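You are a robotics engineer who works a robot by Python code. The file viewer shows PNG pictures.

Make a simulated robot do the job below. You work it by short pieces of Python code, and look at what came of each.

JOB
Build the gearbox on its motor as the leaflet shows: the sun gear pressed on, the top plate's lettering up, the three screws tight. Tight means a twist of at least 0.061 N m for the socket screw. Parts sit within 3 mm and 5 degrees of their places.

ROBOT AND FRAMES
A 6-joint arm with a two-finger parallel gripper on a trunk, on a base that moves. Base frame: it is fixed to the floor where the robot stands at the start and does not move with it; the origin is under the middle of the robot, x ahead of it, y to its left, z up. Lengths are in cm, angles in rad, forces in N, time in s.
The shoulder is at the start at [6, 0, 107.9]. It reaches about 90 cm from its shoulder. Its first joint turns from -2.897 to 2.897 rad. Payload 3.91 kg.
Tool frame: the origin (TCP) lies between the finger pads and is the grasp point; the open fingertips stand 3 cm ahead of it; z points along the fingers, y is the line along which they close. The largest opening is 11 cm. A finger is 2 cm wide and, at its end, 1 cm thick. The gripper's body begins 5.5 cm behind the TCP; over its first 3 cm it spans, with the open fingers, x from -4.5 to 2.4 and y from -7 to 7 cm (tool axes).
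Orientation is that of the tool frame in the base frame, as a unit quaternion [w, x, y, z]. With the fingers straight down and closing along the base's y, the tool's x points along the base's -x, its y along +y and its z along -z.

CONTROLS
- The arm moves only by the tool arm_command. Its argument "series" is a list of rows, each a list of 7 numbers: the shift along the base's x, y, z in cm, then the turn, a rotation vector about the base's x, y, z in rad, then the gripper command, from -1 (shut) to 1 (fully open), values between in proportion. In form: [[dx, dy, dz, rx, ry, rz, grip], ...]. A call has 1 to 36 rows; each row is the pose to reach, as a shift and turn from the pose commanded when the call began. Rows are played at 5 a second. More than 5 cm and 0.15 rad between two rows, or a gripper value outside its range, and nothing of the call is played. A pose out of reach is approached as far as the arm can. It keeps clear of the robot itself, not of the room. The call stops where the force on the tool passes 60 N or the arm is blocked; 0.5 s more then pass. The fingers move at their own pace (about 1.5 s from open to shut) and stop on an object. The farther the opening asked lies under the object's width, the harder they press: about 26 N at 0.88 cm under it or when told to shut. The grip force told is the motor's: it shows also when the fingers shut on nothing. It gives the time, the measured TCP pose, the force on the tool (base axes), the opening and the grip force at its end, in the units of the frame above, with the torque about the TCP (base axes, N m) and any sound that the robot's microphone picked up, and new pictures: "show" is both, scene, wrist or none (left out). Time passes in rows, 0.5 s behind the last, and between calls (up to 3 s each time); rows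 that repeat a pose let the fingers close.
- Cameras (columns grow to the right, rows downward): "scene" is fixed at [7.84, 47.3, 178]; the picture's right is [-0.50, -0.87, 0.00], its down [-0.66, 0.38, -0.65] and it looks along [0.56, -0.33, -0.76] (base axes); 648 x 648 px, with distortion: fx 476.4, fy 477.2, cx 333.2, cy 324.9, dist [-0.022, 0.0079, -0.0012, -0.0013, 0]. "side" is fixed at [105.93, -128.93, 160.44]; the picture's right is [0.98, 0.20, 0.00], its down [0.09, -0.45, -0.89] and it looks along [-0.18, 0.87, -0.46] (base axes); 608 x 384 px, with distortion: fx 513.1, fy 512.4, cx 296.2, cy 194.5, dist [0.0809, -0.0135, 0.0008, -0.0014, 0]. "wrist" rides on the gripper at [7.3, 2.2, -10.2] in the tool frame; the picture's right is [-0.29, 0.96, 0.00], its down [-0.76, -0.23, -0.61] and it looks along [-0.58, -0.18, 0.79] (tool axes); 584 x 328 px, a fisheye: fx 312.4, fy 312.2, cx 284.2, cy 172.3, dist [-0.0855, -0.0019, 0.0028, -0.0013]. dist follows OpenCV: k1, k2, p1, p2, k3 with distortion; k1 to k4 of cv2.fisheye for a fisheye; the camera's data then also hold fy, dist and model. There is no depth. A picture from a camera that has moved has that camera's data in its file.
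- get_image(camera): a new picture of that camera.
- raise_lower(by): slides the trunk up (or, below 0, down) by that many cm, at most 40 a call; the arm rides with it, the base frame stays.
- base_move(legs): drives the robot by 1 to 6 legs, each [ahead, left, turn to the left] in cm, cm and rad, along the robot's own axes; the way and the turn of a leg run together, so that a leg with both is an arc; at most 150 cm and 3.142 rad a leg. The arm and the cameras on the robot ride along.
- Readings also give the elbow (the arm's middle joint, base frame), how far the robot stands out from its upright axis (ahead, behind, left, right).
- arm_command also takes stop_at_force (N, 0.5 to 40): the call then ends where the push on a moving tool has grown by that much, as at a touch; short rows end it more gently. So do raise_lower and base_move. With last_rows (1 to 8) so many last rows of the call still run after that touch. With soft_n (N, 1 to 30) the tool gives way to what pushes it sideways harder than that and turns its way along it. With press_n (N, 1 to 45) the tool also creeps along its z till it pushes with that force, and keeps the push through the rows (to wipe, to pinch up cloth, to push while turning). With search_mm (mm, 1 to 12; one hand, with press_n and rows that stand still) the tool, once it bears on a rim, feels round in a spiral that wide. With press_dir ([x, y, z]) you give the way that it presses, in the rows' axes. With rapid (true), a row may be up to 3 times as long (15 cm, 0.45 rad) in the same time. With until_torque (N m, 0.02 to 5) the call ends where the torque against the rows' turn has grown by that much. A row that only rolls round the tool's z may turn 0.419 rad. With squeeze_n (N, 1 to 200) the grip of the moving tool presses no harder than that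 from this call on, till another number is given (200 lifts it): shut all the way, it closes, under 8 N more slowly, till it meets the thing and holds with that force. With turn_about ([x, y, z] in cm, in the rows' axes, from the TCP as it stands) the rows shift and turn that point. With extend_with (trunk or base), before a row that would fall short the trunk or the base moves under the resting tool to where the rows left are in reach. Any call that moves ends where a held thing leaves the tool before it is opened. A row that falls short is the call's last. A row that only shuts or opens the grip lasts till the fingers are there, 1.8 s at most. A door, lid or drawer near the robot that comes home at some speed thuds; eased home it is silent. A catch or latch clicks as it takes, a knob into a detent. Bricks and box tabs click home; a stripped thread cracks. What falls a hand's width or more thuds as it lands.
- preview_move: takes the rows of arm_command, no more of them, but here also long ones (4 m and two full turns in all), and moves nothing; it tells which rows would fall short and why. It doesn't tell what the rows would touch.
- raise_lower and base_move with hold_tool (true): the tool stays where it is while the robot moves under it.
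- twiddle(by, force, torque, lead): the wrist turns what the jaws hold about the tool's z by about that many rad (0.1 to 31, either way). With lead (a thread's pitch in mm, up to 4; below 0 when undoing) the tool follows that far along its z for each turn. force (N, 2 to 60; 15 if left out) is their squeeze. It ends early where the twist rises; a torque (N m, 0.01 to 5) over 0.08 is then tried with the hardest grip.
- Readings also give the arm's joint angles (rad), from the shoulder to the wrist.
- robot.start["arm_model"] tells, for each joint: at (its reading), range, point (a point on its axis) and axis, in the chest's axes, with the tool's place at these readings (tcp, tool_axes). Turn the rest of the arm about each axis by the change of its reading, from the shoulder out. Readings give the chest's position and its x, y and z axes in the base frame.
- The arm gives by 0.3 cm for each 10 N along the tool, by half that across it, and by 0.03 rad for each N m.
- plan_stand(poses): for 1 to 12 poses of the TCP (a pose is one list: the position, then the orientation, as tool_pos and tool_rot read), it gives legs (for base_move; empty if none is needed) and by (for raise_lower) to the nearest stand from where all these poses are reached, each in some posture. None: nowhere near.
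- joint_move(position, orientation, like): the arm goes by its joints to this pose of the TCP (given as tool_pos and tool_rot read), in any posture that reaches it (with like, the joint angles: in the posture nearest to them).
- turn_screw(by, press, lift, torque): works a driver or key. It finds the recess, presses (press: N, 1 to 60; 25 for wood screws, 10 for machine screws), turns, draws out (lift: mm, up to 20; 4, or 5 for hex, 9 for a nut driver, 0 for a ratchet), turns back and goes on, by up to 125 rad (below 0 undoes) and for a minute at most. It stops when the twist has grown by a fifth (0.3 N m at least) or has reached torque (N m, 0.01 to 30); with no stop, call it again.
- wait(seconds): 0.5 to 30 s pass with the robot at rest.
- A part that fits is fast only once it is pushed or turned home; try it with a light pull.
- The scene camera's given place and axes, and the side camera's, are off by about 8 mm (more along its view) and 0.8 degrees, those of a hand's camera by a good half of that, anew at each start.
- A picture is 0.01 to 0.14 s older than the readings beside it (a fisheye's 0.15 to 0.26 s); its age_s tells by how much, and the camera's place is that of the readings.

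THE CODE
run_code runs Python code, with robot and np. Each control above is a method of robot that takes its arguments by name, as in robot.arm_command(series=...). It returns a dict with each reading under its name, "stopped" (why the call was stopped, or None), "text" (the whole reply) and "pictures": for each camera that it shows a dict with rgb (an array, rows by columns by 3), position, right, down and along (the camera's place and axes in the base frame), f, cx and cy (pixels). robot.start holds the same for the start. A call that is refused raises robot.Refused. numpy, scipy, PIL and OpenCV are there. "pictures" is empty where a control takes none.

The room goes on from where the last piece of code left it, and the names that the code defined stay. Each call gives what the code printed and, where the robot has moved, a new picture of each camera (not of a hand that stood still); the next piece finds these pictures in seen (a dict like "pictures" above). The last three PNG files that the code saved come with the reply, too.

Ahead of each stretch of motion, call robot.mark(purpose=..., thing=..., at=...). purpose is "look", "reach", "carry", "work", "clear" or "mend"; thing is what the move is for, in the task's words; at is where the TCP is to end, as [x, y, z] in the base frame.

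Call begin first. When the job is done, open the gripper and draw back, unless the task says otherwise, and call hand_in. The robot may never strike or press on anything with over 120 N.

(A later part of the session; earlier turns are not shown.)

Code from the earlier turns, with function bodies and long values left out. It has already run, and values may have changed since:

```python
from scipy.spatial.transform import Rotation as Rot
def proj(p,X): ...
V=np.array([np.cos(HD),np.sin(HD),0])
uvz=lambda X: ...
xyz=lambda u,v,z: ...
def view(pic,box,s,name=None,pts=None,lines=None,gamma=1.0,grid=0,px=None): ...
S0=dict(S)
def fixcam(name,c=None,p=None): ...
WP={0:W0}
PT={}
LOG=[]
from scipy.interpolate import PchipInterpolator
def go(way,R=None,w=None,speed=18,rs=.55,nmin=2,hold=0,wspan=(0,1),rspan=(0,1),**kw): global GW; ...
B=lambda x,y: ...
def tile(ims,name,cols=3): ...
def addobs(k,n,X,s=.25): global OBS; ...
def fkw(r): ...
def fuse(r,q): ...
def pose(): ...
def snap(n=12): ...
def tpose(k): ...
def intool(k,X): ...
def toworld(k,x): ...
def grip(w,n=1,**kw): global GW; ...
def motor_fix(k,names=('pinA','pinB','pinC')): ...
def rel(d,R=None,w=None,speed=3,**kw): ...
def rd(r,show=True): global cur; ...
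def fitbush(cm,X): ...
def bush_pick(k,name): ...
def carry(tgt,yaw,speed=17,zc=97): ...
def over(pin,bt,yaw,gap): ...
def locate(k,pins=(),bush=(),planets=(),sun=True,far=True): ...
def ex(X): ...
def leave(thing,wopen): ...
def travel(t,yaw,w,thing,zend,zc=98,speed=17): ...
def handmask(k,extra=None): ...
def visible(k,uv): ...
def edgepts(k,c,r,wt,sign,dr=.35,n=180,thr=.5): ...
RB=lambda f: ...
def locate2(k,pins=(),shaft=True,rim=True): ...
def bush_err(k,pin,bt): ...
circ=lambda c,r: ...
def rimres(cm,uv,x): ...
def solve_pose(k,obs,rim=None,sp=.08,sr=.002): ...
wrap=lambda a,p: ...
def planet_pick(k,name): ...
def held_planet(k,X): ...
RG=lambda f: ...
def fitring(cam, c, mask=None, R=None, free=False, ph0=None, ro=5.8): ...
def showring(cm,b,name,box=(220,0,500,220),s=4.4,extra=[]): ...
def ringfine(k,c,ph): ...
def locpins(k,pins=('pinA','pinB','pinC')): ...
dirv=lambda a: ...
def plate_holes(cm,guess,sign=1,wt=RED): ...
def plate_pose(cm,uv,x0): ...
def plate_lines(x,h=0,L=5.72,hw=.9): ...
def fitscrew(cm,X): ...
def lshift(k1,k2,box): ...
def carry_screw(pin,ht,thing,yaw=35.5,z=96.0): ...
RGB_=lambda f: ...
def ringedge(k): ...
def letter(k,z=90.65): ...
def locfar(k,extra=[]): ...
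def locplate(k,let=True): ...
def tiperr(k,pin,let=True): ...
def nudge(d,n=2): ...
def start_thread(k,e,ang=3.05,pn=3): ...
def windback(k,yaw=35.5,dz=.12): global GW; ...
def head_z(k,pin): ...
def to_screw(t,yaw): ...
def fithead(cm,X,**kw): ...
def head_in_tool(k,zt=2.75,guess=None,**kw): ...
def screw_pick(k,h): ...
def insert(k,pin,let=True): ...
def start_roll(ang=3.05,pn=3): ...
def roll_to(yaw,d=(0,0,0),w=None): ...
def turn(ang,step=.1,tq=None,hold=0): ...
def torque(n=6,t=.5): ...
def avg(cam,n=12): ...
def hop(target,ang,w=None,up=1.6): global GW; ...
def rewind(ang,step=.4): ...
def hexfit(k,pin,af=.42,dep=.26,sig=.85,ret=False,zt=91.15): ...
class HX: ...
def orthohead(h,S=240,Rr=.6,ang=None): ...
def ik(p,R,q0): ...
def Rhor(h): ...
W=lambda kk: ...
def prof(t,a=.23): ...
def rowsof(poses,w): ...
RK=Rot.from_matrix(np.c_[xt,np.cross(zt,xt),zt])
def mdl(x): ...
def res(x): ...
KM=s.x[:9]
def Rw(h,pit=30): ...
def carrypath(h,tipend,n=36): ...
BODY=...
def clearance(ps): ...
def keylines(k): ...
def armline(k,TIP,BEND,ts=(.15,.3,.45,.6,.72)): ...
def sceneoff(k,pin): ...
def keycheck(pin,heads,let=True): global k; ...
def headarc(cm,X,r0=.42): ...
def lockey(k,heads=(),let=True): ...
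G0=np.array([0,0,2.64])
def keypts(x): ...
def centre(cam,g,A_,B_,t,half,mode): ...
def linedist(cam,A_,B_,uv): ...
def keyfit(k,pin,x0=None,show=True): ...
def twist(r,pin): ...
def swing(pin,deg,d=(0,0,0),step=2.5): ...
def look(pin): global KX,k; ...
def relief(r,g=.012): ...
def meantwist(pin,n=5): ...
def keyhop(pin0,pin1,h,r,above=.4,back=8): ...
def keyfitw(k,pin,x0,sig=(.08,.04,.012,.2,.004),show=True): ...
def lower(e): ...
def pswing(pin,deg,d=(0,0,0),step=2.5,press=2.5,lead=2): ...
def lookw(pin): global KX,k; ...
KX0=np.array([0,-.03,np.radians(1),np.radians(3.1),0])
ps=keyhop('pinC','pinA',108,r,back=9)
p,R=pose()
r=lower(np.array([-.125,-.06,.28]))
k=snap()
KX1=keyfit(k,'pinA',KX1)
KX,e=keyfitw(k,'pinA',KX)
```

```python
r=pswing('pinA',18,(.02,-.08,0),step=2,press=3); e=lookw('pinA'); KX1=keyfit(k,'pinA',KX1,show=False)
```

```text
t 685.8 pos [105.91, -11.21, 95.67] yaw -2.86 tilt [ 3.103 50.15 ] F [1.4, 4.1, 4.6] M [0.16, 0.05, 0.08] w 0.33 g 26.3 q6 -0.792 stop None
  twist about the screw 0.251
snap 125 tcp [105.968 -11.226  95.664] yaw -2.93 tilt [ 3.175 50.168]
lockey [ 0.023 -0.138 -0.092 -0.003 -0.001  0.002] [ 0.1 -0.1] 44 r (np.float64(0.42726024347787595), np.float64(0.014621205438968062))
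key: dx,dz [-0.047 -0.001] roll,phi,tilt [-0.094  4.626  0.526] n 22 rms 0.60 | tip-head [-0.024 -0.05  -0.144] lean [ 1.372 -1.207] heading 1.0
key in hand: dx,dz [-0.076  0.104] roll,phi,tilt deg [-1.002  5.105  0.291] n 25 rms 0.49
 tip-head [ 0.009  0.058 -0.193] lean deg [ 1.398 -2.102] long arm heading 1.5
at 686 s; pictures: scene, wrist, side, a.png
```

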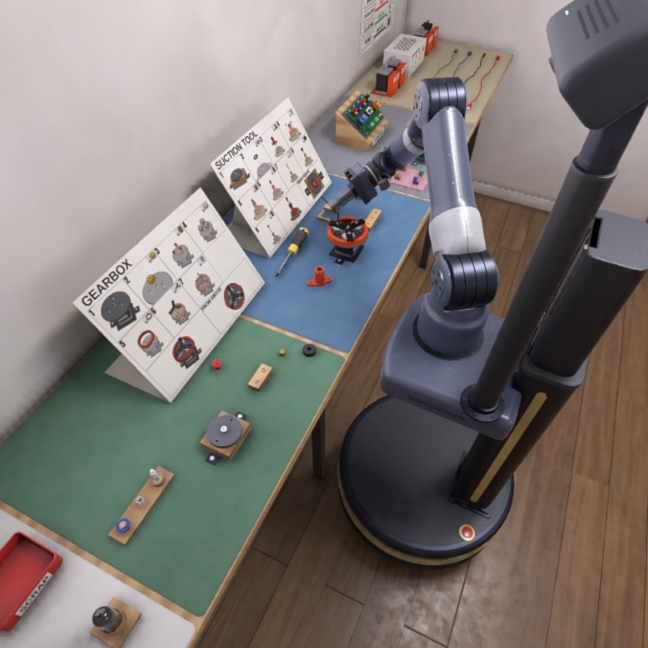

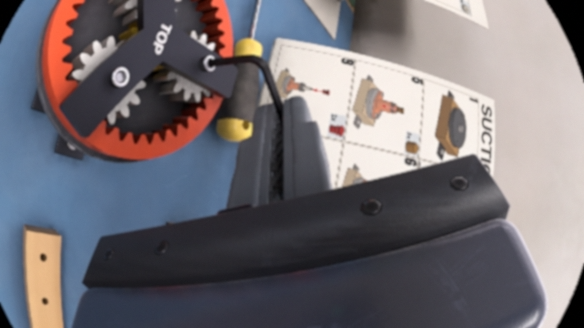

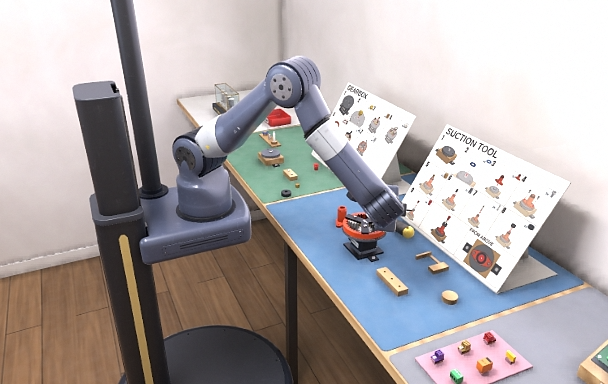

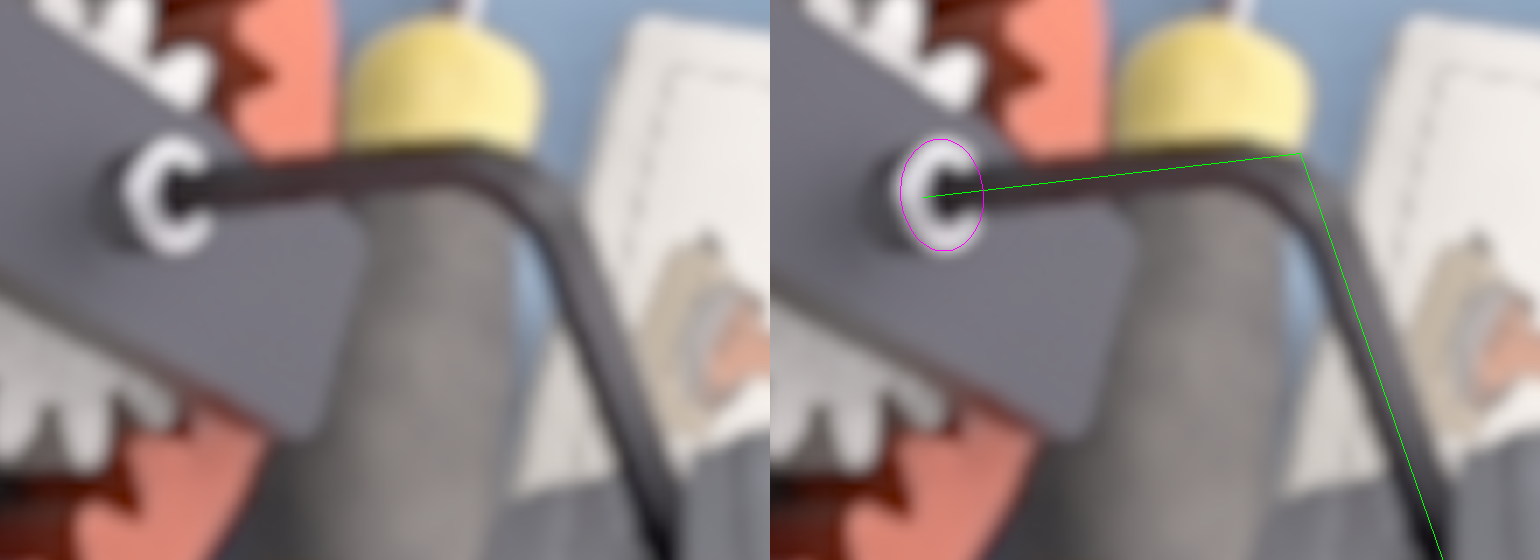

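```python
T,r=meantwist('pinA',3); print(r['text'])
```

```text
t 687.3 pos [105.91, -11.24, 95.65] yaw -3.12 tilt [ 3.318 50.137] F [1.1, 3.4, 3.3] M [0.14, 0.08, 0.02] w 0.33 g 26.0 q6 -0.791 stop None
    ['mean force: [0.78, 3.44, 3.91]']
twist [0.162 0.173 0.157] mean 0.164 +- 0.015
clock: 687.3
tool_pos: [105.91, -11.24, 95.65]
tool_rot: [0.023, 0.018, 0.86, 0.509]
force: [1.1, 3.4, 3.3]
mean force: [0.78, 3.44, 3.91]
moment: [0.14, 0.08, 0.02]
width: 0.33
grip_force: 26.0
joint angles: [0.949, 0.995, 0.0, 1.311, 1.018, 1.429, -0.791]
elbow: [83.03, -21.25, 130.34]
trunk travel left (down, up): [-51.9, 7.1]
robot x, y, heading: [51.07, -15.01, 0.605]
stands out: [50.1, 29.6, 29.6, 48.2]
chest position: [51.22, -14.93, 107.84]
chest axes: [[0.8237, 0.5671, -0.0006], [-0.5671, 0.8237, 0.0004], [0.0007, 0.0001, 1.0]]
at 687 s; pictures: scene, wrist, side
```

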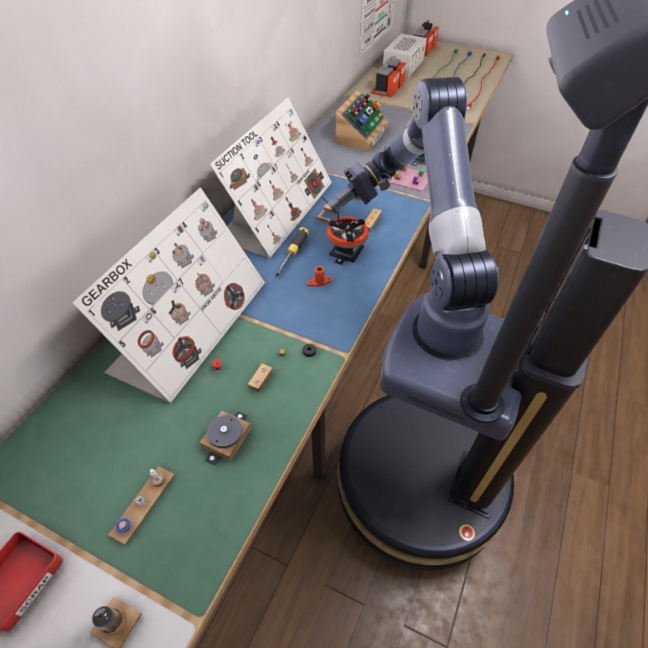

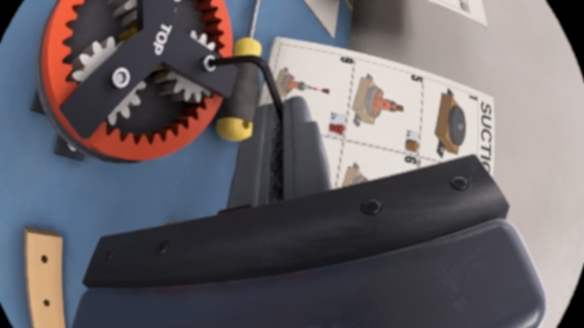

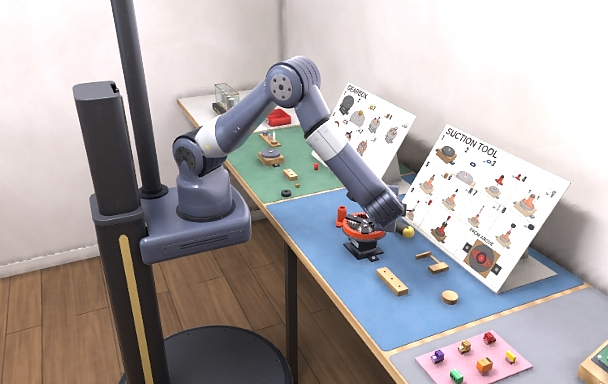

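```python
KX0=np.array([-.05,.03,np.radians(-.5),np.radians(4.5),0])
ps=keyhop('pinA',None,0,r,back=6); pa,Ra=ps[-1]
for dy in (0,-2,-4,-6,-8):
    R1=Rot.from_euler('z',dy,degrees=True)*RK*Rot.from_rotvec(KX0[2:]).inv(); KG=xyz(-79.55,86.45,83.3+.7); p1=KG-R1.apply(G0+[KX0[0],0,KX0[1]])
    q=ik(p1-[0,0,.7],R1,[0.801,1.045,0,1.286,.756,.559,-2.99]); print(dy,q)
    if q[-1]>-2.97: break
rv=(R1*Ra.inv()).as_rotvec(); n=30
Pp=np.array([pa,pa+(p1-pa)*[.12,.12,0]+[0,0,1.4],p1+(pa-p1)*[.3,.3,0]+[0,0,11.5],p1+[0,0,4],p1]); s=np.r_[0,np.cumsum(np.linalg.norm(np.diff(Pp,axis=0),axis=1))]; f=PchipInterpolator(s,Pp)
ps+=[(f(prof(i/n)*s[-1]),Rot.from_rotvec(rv*prof(i/n/.93))*Ra) for i in range(1,n+1)]
c_=clearance(ps); print(c_); print('max v',max(uvz(p+R.apply(b))[1] for p,R in ps for b in BODY)); pv=robot.preview_move(series=rowsof(ps,0))['text']; print(pv)
assert c_[5:].min()>.5 and pv.startswith('every row')
robot.mark(purpose='carry',thing='hex key back to its rest',at=[float(x) for x in p1-[0,0,.7]])
r=rd(robot.arm_command(series=rowsof(ps,0)))
k=snap(); WP[k]['d']=np.r_[-.085,-.055,-.025,0,0,0]; KX,e=keyfitw(k,'pinA',KX0,show=False); print([uvz(toworld(k,x)) for x in keypts(KX)])
m=mdl(KM); view(W(k),(170,0,400,210),6,'a.png',lines=[np.array([m[c] for c in 'abcda']),np.array([toworld(k,x) for x in keypts(KX)])],gamma=.6)
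```

```text
0 [ 0.825  1.069  0.     1.241  0.765  0.667 -3.005]
-2 [ 0.82   1.062  0.     1.256  0.773  0.641 -2.98 ]
-4 [ 0.816  1.056  0.     1.27   0.779  0.615 -2.955]
[-0.2 -0.1  0.   0.3  0.7  0.7  0.8  1.   1.2  1.4  1.2  1.   0.8  1.9  3.5  5.   5.1  5.3  5.7  6.1  6.5  7.   6.4  5.4  5.9  4.2  2.6  1.1  1.3  1.5  1.6
  1.7  1.7  1.7  1.7]
max v 90.76962905902319
every row is in reach
t 694.4 pos [115.44, -15.95, 86.17] yaw 123.50 tilt [22.935 18.653] F [-0.7, -0.2, 0.8] M [0.0, 0.02, 0.0] w 0.33 g 25.7 q6 -2.96 stop None
snap 126 tcp [115.448 -15.933  86.16 ] yaw 123.50 tilt [22.889 18.758]
key: dx,dz [-0.02  -0.003] roll,phi,tilt [-0.116  5.748  0.585] n 20 rms 0.62 | tip-head [18.668 -7.565 -7.155] lean [-49.58  -28.707] heading 120.1
[array([-74.052,  86.788,  83.769]), array([-83.212,  85.949,  83.95 ]), array([-83.52 ,  89.317,  83.995])]
at 694 s; pictures: scene, wrist, side, a.png
```

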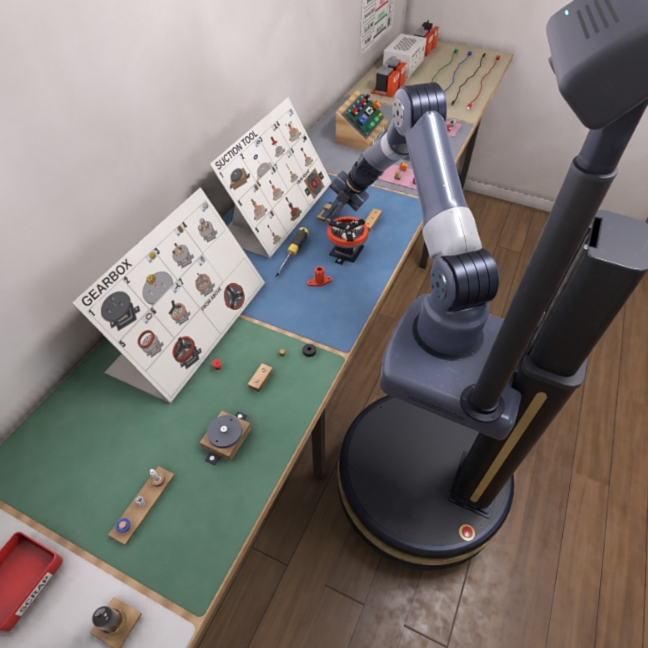

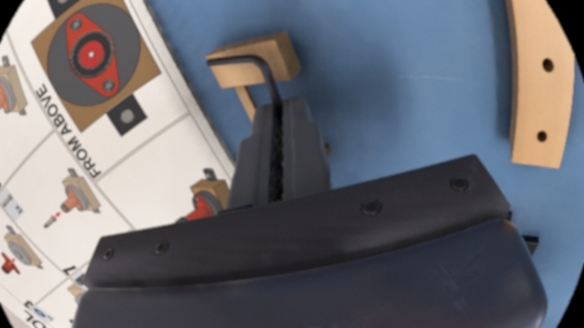

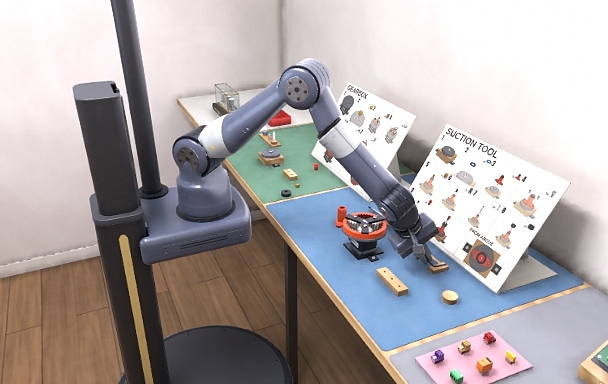

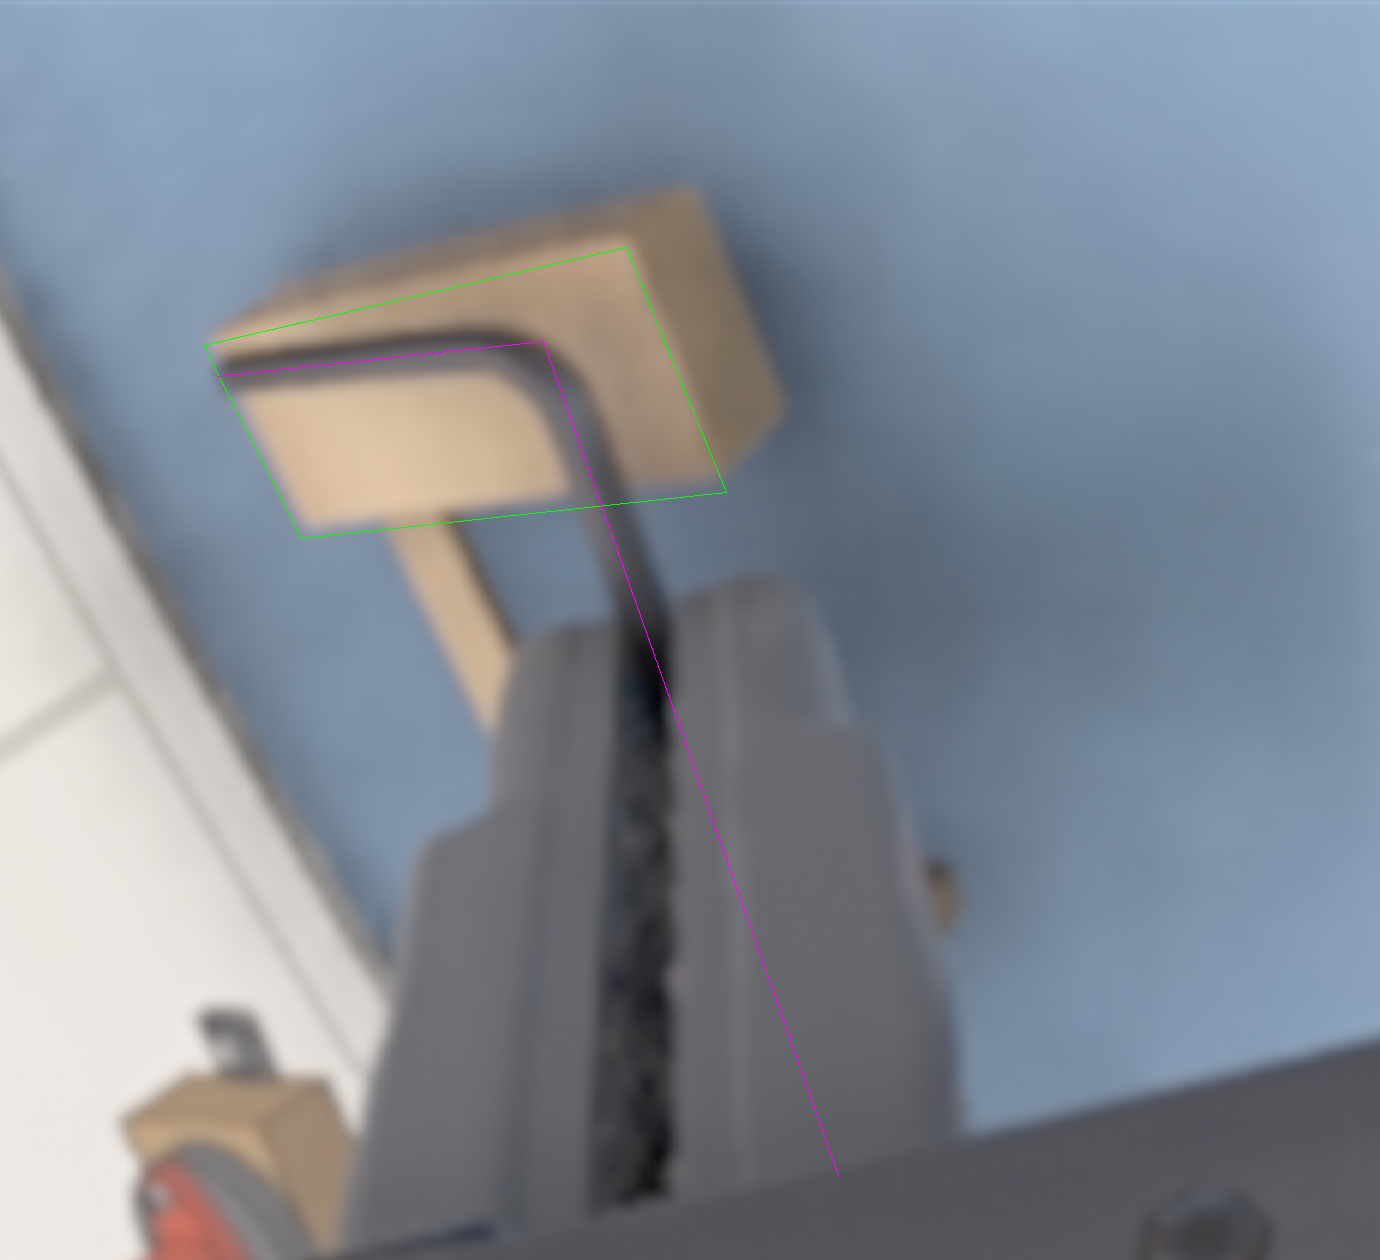

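```python
d=V*.25
r=rd(robot.arm_command(series=[[float(d[0]*min(1,i/3)),float(d[1]*min(1,i/3)),-.1*i,0,0,0,-1] for i in range(1,8)],stop_at_force=1.5))
k=snap(); WP[k]['d']=np.r_[-.085,-.055,-.025,0,0,0]; kp=np.array([uvz(toworld(k,x)) for x in keypts(KX)]); print(kp)
if r['stopped'] or kp[:,2].min()<83.35:
    leave('hex key',1.25)
k=snap(); view(W(k),(170,0,400,210),5,'a.png',gamma=.6)
```

```text
t 696.6 pos [115.7, -15.66, 85.56] yaw 123.41 tilt [22.827 18.829] F [-0.8, 0.0, 1.8] M [0.07, 0.02, -0.02] w 0.33 g 26.2 q6 -2.962 stop stopped in row 7: the force on the tool changed by as much as was asked; the commanded pose now lies on the row's line, as far along as the tool got
snap 127 tcp [115.68  -15.752  85.562] yaw 123.37 tilt [22.875 18.849]
[[-74.035  87.097  83.189]
 [-83.193  86.235  83.342]
 [-83.509  89.603  83.388]]
t 697.1 pos [115.68, -15.61, 85.57] yaw 123.33 tilt [22.876 18.887] F [0.4, -0.3, -0.5] M [0.01, -0.01, 0.01] w 1.21 g 0.1 q6 -2.96 stop None
    ['mean force: [0.06, -0.03, 0.51]']
snap 128 tcp [115.646 -15.699  85.55 ] yaw 123.36 tilt [22.826 18.871]
at 697 s; pictures: scene, wrist, side, a.png
```

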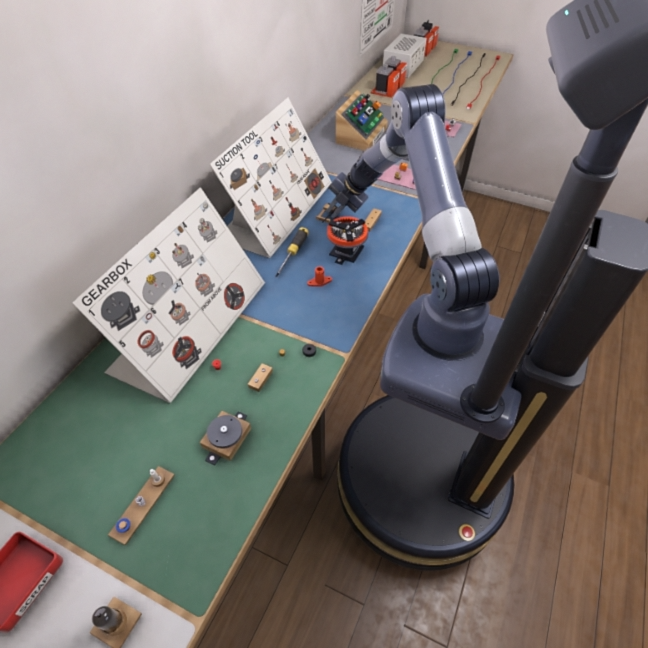

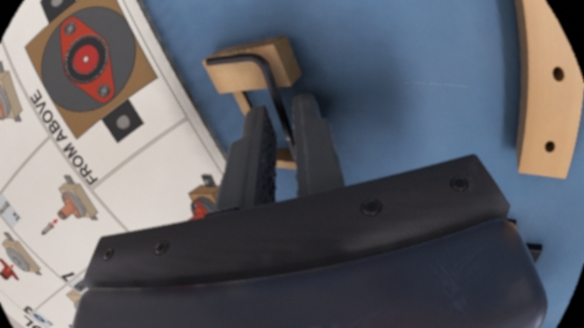

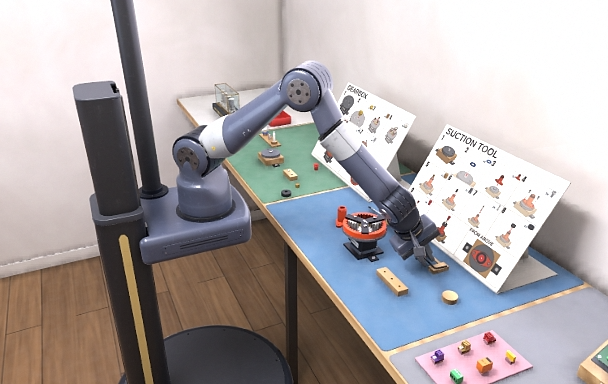

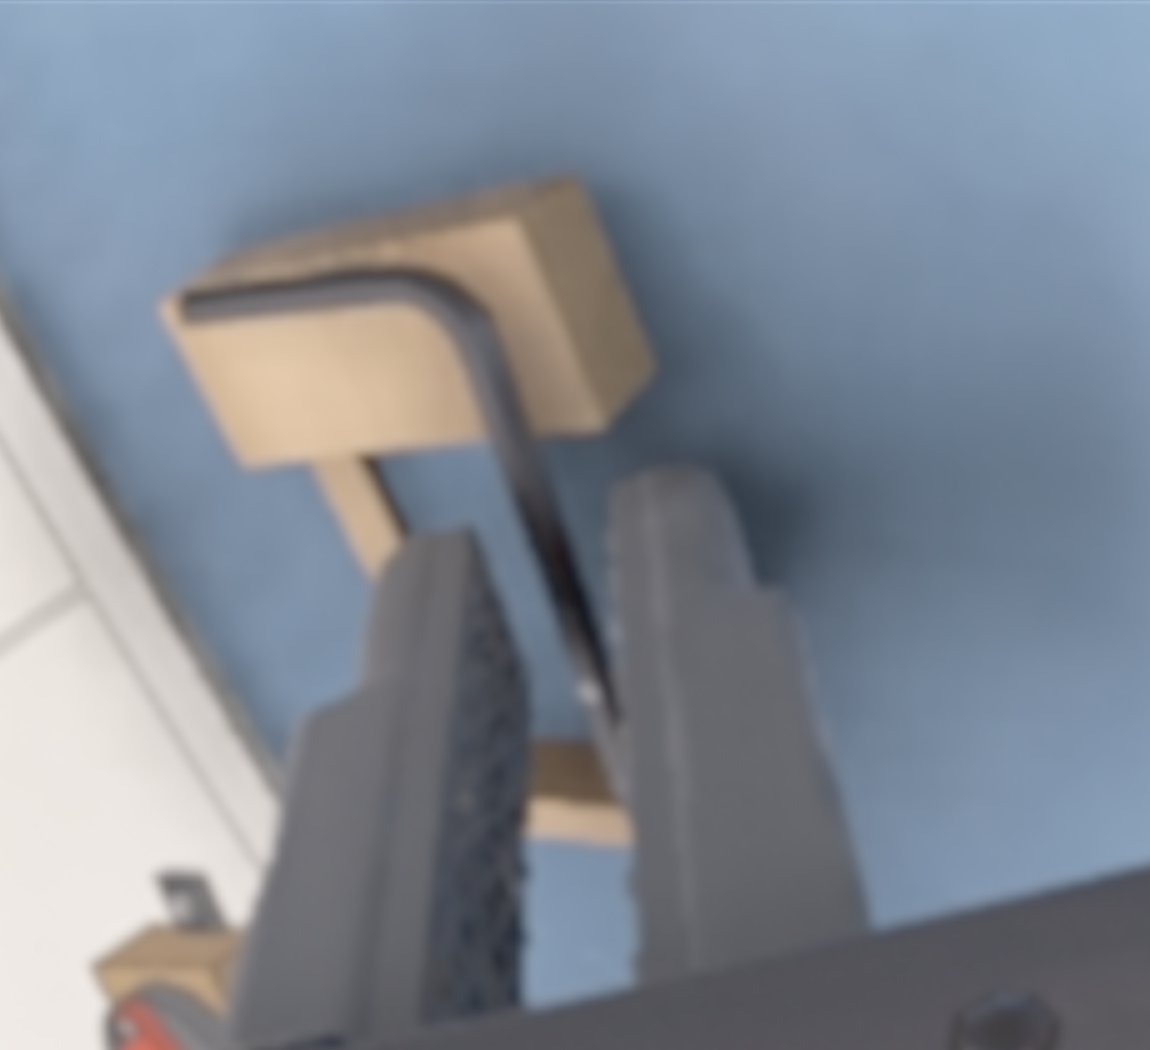

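```python
p,R=pose(); tgt=xyz(-80,72,106)
robot.mark(purpose='clear',thing='hex key and gearbox',at=[float(x) for x in tgt])
r=go([p+R.apply([0,0,-1.2]),p+R.apply([0,0,-3]),xyz(-80,80,96),tgt],105,8,speed=11,wspan=(.35,.9),rspan=(.25,1))
k=snap(); cm=W(k); uv=proj(cm,np.r_[PT['shaft'][:2],90])[0]; print(uv)
view(cm,(uv[0]-90,uv[1]-90,uv[0]+90,uv[1]+90),5,'a.png',gamma=.7)
SC=fixcam('scene',None,avg('scene',16)); SD=fixcam('side',None,avg('side',16)); ims=[]
for c in (SC,SD):
    uv=proj(c,np.r_[PT['shaft'][:2],88])[0]; ims.append(view(c,(uv[0]-36,uv[1]-36,uv[0]+36,uv[1]+36),10,gamma=.7))
tile(ims,'b.png')
tile([view(S0,(0,0,648,648),1.2),view(SC,(0,0,648,648),1.2)],'c.png')
print([ (l['clock'],[x for x in l['text'].split('\n') if 'sound' in x or 'heard' in x]) for l in LOG if 'sound' in l['text'] or 'heard' in l['text']])
```

```text
t 700.6 pos [104.86, -23.84, 105.94] yaw 105.21 tilt [-0.021  0.161] F [-0.8, 0.0, 0.5] M [0.02, 0.02, -0.03] w 7.95 g 0.0 q6 -2.086 stop None
snap 129 tcp [104.916 -23.906 105.972] yaw 105.26 tilt [0.073 0.132]
[331.963 168.685]
[(20.5, ['heard: snap'])]
at 701 s; pictures: scene, wrist, side, a.png, b.png, c.png
```

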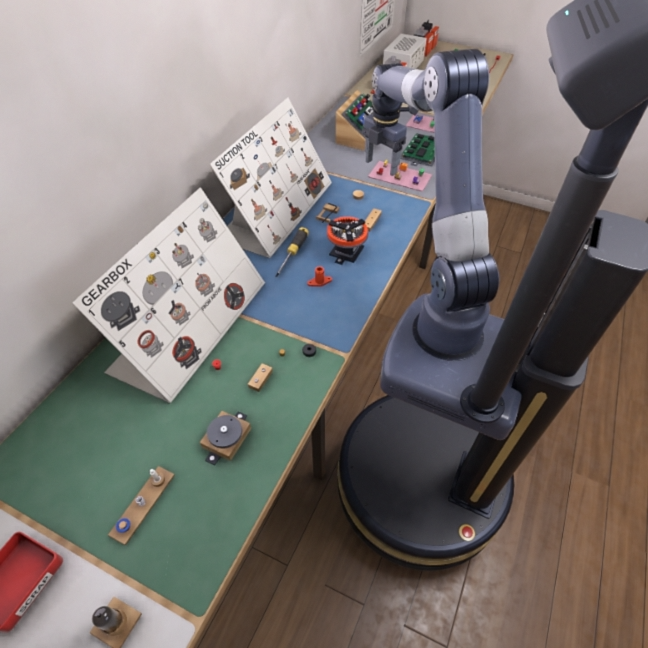

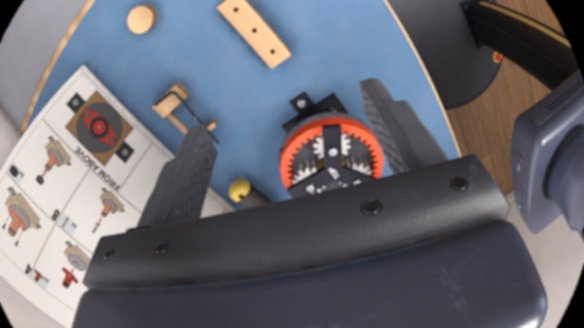

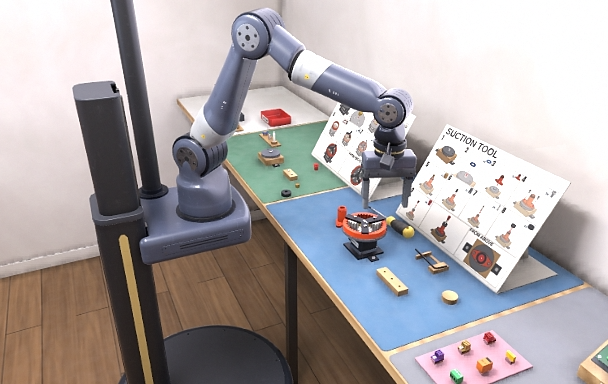

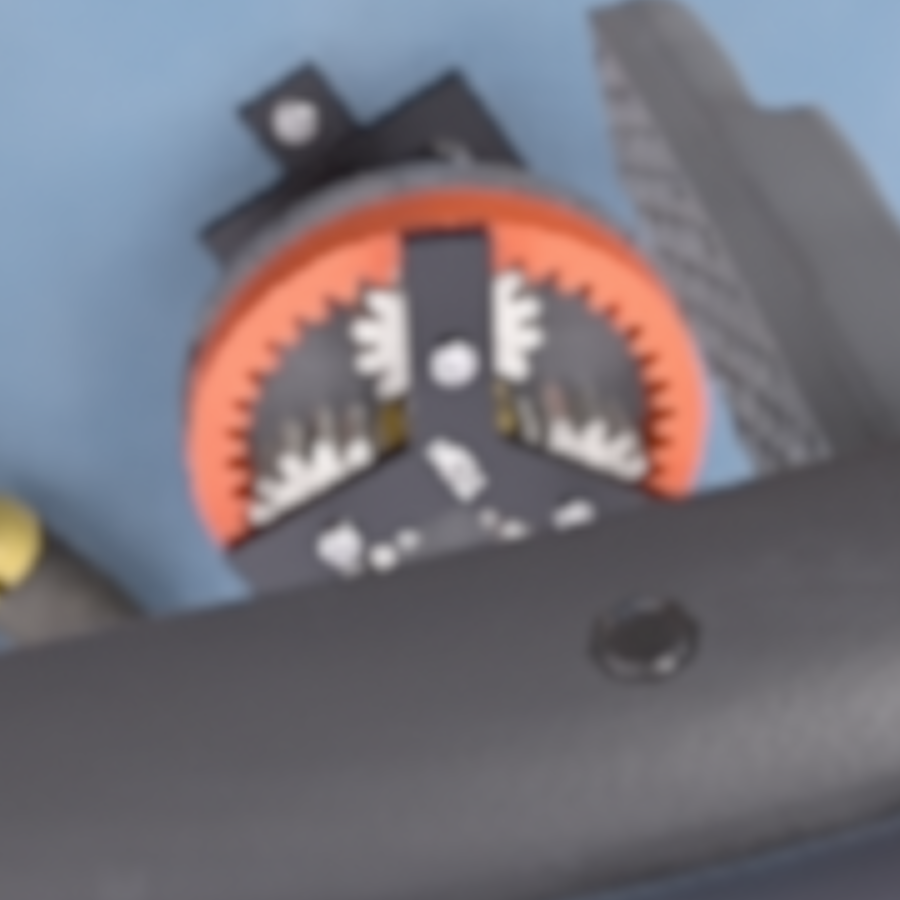

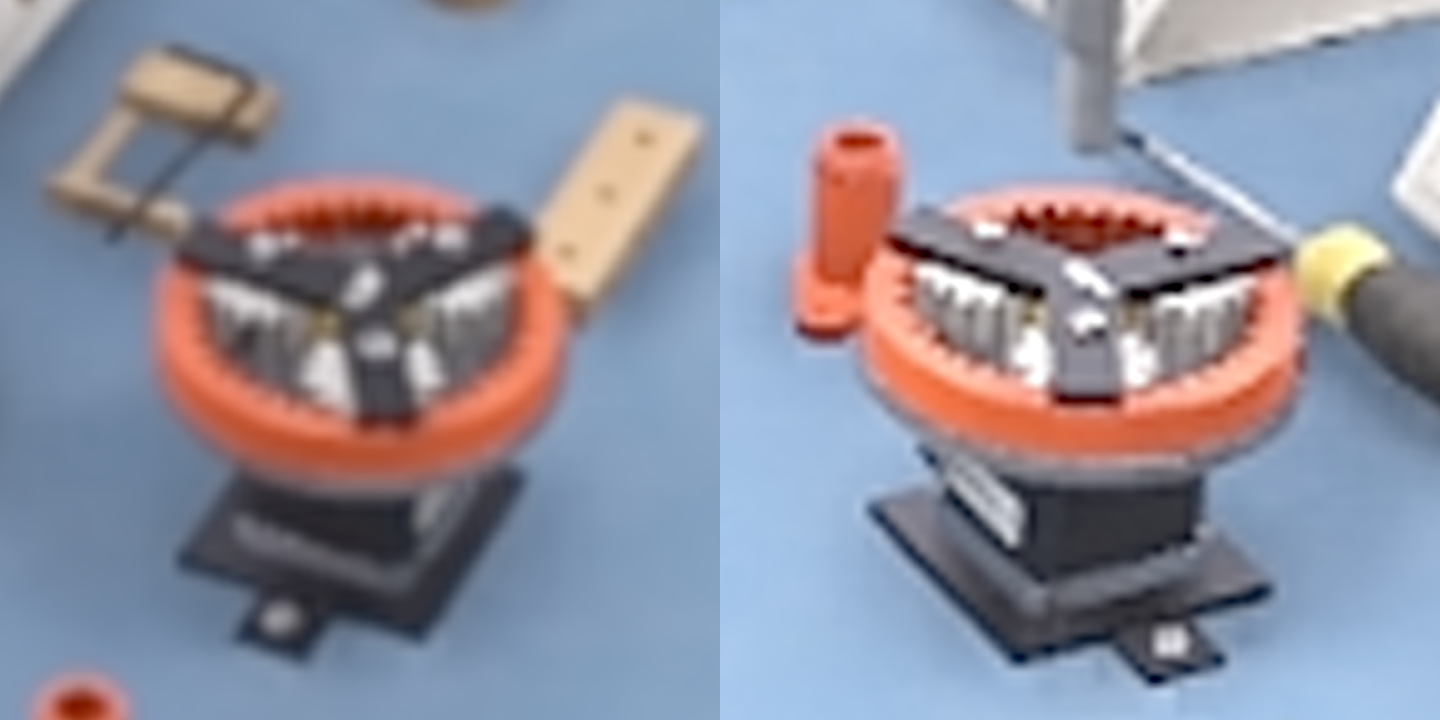

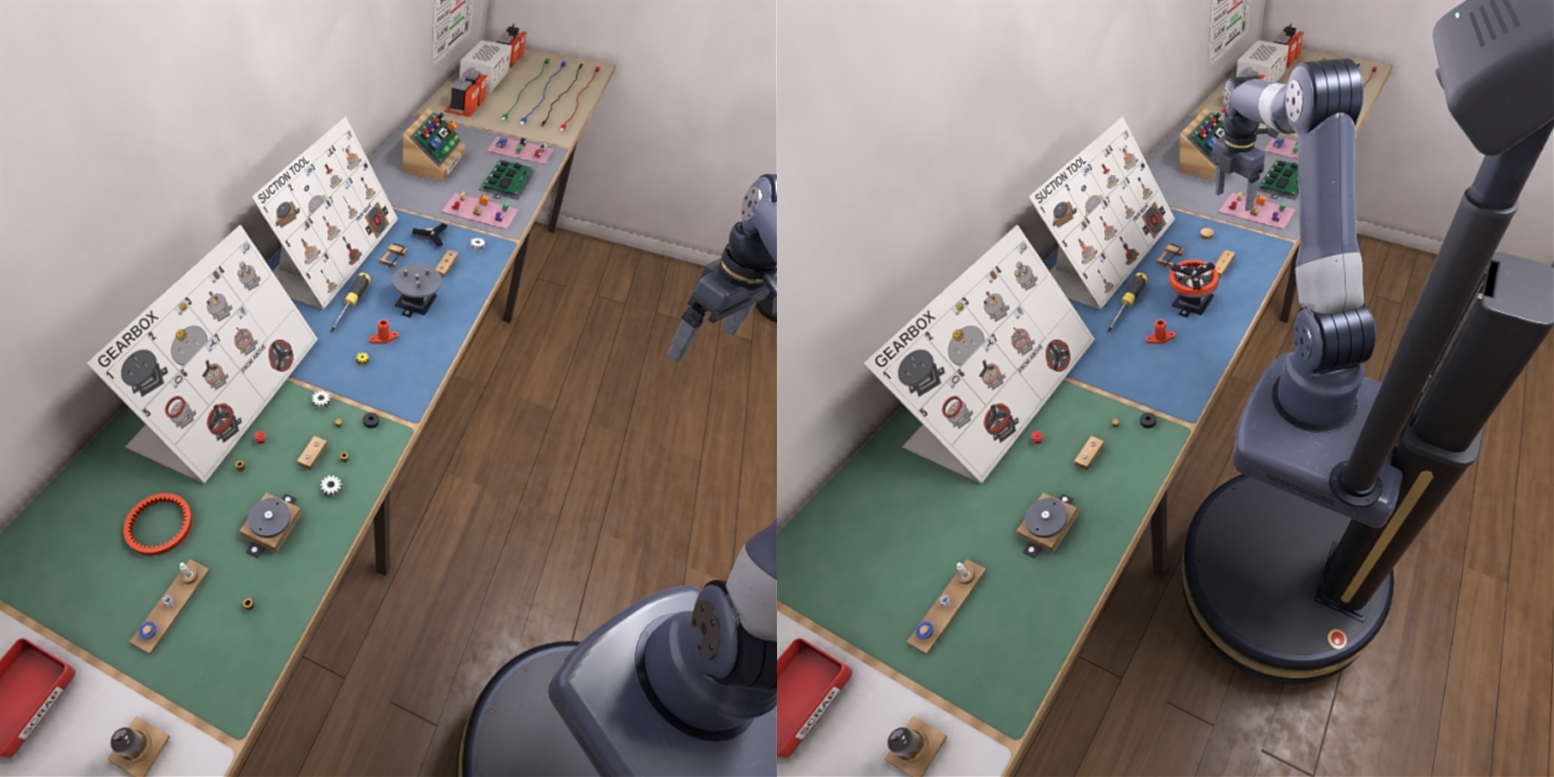

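Request:
hand_in()

```text
Handed in.
```

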